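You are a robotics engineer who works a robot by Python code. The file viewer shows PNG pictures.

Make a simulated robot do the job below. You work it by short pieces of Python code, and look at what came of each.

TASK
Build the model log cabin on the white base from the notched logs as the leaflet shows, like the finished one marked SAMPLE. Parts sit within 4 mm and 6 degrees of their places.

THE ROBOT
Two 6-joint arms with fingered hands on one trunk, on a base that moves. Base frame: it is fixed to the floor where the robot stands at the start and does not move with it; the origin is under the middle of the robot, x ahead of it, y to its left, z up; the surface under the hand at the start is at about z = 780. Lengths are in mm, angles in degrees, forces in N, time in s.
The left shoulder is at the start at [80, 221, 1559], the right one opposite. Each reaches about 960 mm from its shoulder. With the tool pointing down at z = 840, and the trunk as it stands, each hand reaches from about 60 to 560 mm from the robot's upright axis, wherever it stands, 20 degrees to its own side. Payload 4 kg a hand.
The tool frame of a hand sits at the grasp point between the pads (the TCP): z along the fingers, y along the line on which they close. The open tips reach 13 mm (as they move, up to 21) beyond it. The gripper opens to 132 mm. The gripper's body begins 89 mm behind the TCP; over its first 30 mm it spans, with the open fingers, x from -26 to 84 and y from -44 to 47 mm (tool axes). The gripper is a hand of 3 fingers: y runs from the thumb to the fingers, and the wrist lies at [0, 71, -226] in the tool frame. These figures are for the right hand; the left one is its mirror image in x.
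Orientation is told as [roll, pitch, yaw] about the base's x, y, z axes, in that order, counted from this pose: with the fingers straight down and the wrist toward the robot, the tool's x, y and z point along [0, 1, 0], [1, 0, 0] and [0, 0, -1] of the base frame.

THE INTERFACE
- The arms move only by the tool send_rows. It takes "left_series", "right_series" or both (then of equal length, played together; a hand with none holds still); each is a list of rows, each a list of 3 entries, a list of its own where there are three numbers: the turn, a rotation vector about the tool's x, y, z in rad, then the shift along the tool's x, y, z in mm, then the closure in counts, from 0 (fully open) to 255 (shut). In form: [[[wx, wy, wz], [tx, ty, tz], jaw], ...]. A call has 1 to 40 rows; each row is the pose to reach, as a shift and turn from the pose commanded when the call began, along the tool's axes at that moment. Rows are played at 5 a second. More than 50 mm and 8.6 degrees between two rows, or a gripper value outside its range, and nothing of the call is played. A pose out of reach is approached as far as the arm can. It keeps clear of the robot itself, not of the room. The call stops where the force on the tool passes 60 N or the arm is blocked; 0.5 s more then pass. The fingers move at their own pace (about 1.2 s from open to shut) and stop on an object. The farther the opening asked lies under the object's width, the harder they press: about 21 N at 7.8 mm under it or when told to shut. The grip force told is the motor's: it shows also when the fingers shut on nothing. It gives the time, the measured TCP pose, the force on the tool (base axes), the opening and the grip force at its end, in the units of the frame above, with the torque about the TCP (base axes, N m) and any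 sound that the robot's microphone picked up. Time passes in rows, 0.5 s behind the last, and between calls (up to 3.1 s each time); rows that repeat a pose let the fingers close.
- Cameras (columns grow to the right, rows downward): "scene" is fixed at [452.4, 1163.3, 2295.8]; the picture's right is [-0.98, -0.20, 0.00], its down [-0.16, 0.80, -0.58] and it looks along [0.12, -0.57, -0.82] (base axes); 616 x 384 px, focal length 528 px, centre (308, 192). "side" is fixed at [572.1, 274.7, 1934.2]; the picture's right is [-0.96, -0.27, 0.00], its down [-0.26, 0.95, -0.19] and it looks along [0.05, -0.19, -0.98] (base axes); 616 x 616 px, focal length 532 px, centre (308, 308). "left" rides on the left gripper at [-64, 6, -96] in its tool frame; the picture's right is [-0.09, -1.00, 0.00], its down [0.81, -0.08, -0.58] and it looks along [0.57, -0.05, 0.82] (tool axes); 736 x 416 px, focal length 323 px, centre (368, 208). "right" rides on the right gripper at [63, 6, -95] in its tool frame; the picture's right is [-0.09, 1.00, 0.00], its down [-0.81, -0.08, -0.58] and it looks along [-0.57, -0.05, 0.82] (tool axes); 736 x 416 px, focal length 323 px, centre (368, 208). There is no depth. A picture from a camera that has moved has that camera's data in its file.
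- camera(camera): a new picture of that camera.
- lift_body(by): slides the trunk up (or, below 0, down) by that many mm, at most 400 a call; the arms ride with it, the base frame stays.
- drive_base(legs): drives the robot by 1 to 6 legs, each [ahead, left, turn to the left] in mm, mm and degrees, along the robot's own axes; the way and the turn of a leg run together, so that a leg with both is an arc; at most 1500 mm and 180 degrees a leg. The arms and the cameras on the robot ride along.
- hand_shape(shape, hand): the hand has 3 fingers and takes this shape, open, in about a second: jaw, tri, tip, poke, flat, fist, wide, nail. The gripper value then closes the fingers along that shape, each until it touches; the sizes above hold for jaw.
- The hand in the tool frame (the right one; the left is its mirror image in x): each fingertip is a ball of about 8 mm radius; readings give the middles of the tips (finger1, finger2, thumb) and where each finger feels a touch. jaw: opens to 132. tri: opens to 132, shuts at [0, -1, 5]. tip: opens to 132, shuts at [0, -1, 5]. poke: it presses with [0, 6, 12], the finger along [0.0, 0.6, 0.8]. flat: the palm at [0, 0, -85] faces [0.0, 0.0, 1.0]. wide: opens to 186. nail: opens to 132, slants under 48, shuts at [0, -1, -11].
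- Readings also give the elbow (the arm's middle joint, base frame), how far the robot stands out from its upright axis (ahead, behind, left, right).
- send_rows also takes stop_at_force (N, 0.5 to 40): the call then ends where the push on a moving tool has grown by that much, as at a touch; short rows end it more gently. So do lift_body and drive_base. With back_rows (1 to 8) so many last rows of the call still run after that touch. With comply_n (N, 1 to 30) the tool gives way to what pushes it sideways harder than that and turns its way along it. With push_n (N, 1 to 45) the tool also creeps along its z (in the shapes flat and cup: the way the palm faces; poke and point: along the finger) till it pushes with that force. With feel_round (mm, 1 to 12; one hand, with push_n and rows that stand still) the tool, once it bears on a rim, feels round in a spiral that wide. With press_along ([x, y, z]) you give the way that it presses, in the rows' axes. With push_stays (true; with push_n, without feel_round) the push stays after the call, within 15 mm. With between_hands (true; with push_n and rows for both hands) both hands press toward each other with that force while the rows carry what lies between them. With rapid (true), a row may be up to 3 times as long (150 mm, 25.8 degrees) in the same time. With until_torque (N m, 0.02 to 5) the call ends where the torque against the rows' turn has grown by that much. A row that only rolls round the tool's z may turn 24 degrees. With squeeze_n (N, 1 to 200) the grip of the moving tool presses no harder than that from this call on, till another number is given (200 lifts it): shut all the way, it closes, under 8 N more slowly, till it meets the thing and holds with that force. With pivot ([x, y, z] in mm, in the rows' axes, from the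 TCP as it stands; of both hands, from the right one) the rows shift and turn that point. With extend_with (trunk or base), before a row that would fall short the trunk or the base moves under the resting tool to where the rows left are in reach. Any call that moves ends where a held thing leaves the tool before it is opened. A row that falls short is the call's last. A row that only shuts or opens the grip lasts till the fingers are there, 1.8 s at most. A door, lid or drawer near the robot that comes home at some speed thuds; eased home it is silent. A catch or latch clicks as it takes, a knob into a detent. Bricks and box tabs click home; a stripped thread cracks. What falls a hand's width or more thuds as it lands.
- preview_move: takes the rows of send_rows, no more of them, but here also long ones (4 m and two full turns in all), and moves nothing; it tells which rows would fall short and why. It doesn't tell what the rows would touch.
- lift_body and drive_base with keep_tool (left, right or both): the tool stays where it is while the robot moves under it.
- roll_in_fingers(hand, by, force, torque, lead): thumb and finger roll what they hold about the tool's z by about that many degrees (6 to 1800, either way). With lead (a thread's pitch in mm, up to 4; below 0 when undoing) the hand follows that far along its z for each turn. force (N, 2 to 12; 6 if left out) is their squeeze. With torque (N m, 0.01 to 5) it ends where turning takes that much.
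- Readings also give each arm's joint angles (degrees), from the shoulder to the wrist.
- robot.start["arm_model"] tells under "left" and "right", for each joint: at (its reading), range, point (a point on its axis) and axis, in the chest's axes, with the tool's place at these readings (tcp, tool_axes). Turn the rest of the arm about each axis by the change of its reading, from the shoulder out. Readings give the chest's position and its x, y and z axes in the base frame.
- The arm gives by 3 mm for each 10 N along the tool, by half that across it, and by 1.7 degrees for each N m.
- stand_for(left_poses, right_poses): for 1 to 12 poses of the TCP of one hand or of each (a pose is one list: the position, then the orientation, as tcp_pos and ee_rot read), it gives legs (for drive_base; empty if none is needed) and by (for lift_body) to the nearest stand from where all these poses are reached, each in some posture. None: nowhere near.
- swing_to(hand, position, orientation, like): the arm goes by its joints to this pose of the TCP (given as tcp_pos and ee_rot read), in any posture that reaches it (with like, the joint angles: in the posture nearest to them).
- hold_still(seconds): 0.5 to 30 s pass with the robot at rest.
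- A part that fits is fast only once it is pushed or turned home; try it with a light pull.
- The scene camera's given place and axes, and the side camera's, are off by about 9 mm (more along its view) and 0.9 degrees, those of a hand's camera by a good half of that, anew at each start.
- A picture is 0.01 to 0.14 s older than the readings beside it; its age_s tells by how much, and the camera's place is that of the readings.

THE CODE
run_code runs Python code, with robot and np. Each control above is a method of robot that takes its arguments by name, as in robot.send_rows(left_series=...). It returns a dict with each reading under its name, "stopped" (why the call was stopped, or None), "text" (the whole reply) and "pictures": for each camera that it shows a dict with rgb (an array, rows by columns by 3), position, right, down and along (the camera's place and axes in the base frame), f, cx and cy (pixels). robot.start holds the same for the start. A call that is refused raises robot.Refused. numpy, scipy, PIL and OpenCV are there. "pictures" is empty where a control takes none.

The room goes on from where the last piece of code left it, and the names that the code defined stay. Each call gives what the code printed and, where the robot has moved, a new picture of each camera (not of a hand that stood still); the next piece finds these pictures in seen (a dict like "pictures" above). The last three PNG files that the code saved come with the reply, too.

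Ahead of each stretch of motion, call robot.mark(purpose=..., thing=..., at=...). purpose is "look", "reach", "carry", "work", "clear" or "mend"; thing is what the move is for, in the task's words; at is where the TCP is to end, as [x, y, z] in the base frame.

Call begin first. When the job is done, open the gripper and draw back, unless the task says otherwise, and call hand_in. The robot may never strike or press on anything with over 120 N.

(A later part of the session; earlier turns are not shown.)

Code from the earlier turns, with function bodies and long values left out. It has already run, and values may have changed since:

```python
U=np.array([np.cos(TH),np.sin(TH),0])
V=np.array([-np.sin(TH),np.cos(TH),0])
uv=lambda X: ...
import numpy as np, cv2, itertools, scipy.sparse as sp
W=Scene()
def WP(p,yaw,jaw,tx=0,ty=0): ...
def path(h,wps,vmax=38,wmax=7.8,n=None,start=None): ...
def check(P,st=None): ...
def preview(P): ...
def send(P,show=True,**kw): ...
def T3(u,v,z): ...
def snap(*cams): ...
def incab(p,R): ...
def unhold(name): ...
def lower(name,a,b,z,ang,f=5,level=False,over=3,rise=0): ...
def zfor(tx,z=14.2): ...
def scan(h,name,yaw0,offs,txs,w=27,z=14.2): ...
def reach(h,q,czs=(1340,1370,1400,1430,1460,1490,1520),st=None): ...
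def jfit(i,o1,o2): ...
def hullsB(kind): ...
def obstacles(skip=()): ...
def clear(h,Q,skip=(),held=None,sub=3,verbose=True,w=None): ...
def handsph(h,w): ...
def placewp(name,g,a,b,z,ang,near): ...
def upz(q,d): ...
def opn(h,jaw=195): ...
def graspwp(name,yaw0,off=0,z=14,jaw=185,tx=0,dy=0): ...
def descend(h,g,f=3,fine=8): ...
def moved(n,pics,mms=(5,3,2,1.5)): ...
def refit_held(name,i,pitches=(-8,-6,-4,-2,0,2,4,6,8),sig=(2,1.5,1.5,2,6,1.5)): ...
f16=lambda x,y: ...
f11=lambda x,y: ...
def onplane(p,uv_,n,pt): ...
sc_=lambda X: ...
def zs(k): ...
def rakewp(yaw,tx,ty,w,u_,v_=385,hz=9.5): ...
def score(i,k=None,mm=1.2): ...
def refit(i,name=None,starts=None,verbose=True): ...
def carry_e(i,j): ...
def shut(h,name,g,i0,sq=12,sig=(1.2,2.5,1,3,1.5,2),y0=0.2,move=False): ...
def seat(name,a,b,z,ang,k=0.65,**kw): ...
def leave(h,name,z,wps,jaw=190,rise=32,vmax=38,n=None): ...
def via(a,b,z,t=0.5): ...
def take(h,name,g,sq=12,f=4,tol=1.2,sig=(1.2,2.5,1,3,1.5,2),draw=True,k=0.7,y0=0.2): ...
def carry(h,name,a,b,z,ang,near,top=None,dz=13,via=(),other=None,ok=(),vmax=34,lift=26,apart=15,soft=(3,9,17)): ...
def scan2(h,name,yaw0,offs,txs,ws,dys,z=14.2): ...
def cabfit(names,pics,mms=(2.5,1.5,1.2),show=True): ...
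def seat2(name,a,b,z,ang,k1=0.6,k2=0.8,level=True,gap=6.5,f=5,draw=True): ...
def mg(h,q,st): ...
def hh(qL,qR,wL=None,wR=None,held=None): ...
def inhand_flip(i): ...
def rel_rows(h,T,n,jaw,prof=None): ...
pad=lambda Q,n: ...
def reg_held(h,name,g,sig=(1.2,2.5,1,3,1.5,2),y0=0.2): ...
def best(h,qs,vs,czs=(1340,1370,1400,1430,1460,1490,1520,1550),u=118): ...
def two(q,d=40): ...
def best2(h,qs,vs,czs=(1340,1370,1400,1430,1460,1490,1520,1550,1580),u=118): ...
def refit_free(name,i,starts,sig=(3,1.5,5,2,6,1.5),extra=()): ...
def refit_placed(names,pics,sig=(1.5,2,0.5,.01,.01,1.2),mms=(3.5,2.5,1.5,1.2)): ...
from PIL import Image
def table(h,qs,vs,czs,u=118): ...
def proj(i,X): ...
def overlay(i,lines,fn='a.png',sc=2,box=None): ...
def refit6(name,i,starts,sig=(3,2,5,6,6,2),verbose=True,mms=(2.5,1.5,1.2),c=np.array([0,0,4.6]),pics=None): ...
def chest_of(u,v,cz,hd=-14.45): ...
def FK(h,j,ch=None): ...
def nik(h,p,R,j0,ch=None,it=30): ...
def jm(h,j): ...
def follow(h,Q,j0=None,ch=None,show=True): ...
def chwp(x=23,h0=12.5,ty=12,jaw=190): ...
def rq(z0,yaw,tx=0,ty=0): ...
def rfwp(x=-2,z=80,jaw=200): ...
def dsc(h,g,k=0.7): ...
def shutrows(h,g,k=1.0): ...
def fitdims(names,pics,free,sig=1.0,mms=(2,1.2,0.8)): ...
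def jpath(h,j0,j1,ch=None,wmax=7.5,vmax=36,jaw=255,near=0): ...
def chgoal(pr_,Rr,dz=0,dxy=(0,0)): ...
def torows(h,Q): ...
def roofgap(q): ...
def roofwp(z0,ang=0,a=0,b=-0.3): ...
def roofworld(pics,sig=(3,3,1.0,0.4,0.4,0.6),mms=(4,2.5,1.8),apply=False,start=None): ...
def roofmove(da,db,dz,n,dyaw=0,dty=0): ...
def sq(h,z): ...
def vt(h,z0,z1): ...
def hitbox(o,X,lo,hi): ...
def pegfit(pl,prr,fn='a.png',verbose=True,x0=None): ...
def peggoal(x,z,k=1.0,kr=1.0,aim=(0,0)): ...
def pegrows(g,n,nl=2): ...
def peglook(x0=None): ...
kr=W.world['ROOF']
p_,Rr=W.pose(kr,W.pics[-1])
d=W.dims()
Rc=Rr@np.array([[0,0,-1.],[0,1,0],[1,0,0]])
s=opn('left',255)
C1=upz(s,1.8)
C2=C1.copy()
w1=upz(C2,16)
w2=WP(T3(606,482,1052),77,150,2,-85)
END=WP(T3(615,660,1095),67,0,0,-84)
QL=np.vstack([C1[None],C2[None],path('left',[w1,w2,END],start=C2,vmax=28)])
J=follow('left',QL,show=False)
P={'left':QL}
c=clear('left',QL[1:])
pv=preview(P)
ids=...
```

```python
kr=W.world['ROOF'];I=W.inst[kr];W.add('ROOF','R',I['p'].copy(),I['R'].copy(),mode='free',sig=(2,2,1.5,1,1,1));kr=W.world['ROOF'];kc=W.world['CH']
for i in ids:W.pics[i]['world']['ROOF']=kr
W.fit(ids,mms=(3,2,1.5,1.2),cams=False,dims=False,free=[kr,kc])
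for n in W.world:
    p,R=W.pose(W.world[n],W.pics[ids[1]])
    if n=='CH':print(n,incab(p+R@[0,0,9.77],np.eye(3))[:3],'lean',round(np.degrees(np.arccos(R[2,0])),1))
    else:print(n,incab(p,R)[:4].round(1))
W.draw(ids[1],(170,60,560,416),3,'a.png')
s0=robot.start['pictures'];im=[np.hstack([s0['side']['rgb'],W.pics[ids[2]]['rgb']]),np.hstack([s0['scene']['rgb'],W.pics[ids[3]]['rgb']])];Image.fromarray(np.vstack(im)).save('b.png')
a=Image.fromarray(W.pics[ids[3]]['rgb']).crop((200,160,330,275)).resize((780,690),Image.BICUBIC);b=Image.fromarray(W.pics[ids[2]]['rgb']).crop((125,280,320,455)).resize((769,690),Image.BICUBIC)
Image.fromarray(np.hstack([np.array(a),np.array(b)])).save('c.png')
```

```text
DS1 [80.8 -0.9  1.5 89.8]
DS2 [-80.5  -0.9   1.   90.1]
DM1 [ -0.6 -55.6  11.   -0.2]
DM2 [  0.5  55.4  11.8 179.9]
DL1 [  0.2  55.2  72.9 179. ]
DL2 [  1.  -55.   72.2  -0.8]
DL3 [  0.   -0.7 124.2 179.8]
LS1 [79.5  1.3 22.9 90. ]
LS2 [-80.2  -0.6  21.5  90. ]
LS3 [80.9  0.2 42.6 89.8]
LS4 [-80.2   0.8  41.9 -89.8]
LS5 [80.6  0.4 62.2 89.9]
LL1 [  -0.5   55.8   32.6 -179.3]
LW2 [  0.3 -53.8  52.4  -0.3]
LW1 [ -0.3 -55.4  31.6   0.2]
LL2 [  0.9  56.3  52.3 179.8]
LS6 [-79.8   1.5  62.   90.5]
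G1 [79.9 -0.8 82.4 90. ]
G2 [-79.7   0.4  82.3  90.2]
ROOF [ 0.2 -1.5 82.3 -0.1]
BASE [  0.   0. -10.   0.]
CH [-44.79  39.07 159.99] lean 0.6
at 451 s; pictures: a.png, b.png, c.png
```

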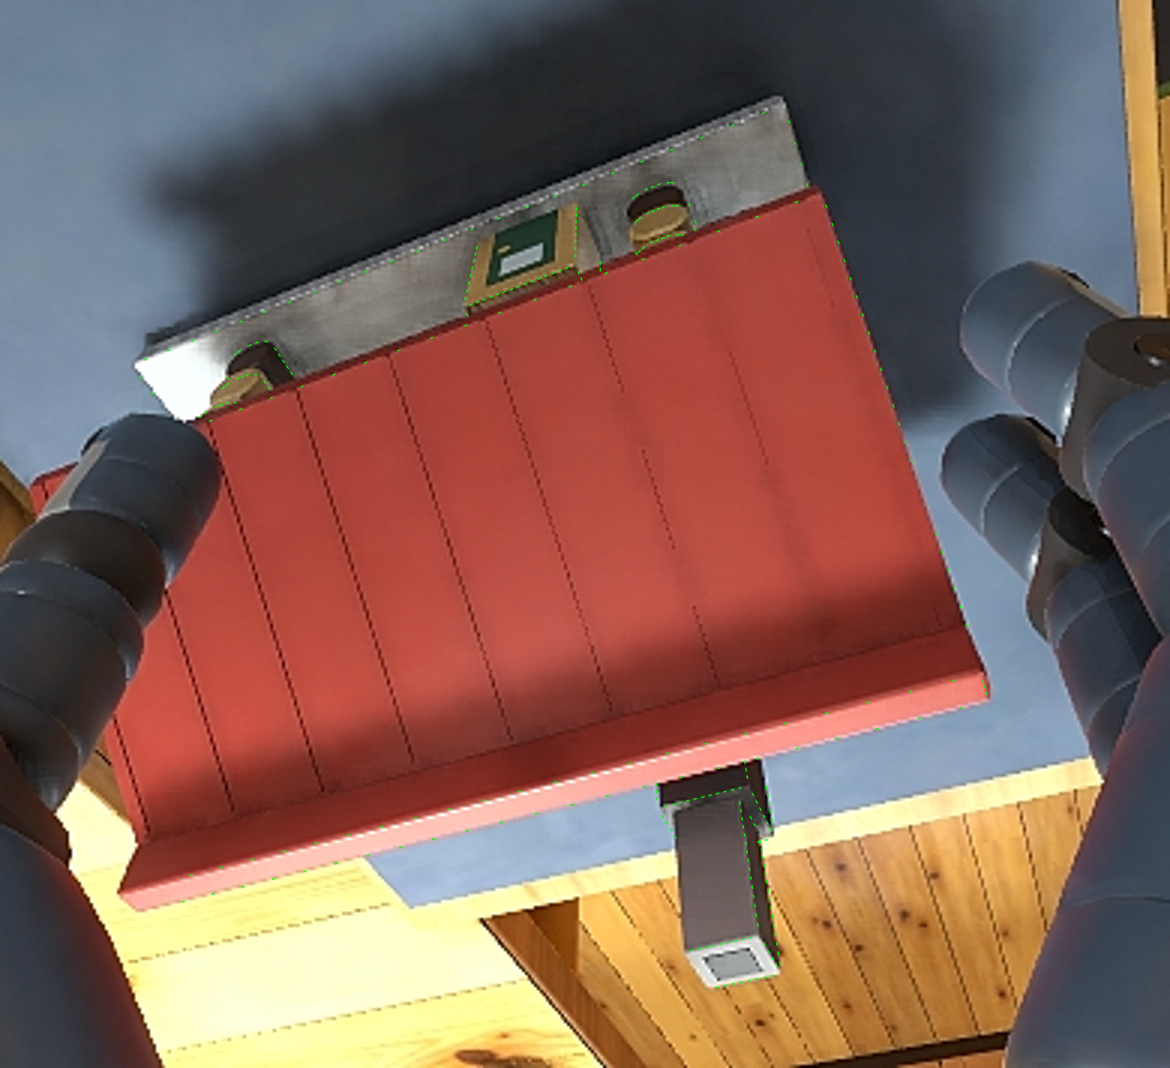

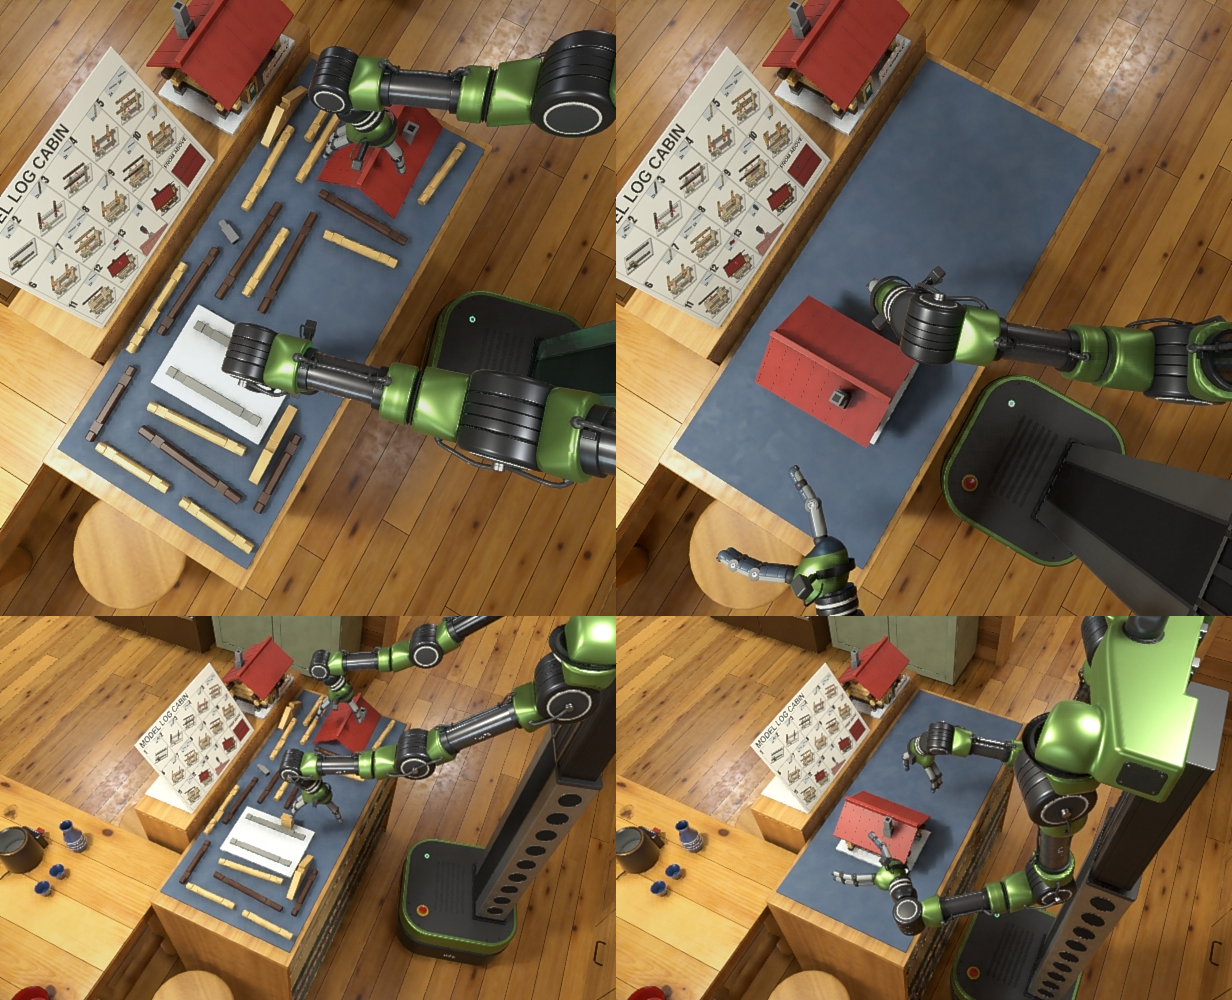

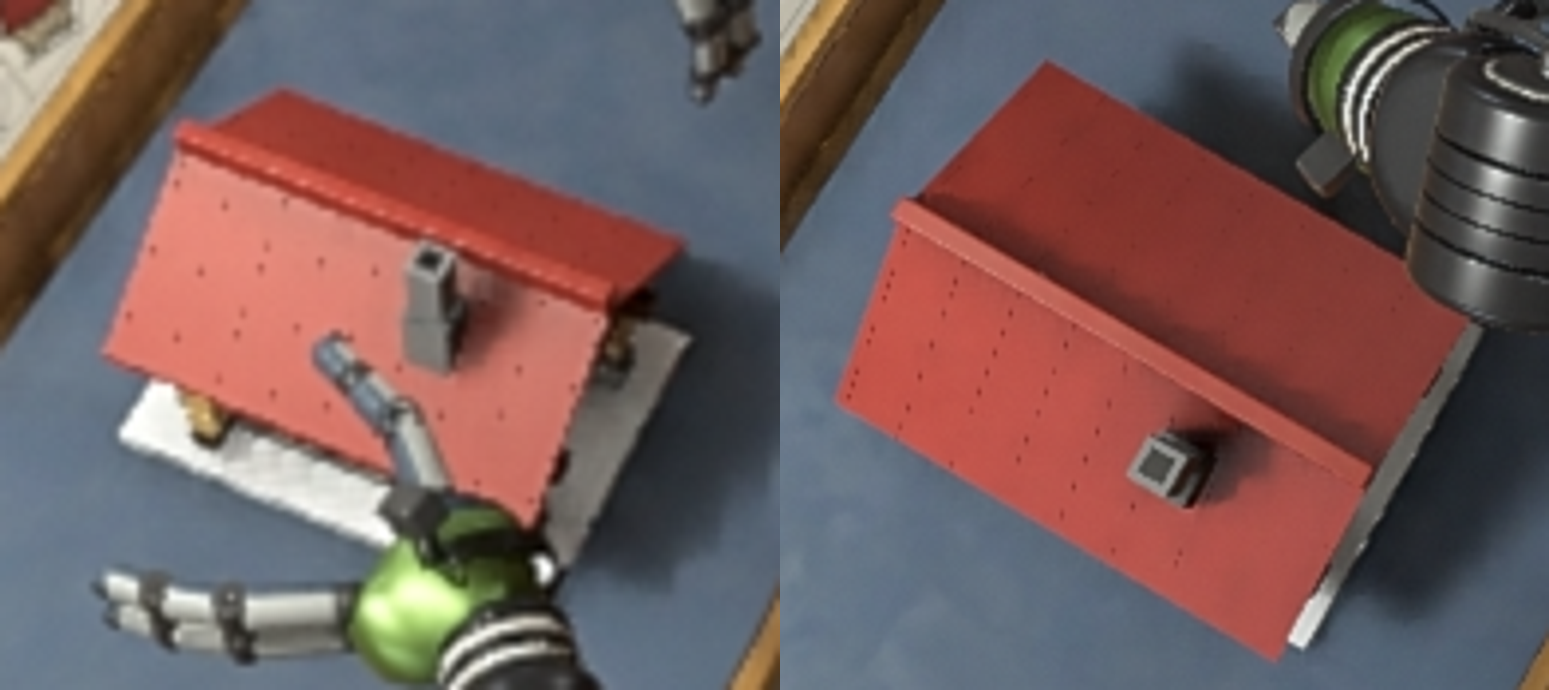

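Request:
hand_in()

```text
Handed in.
```

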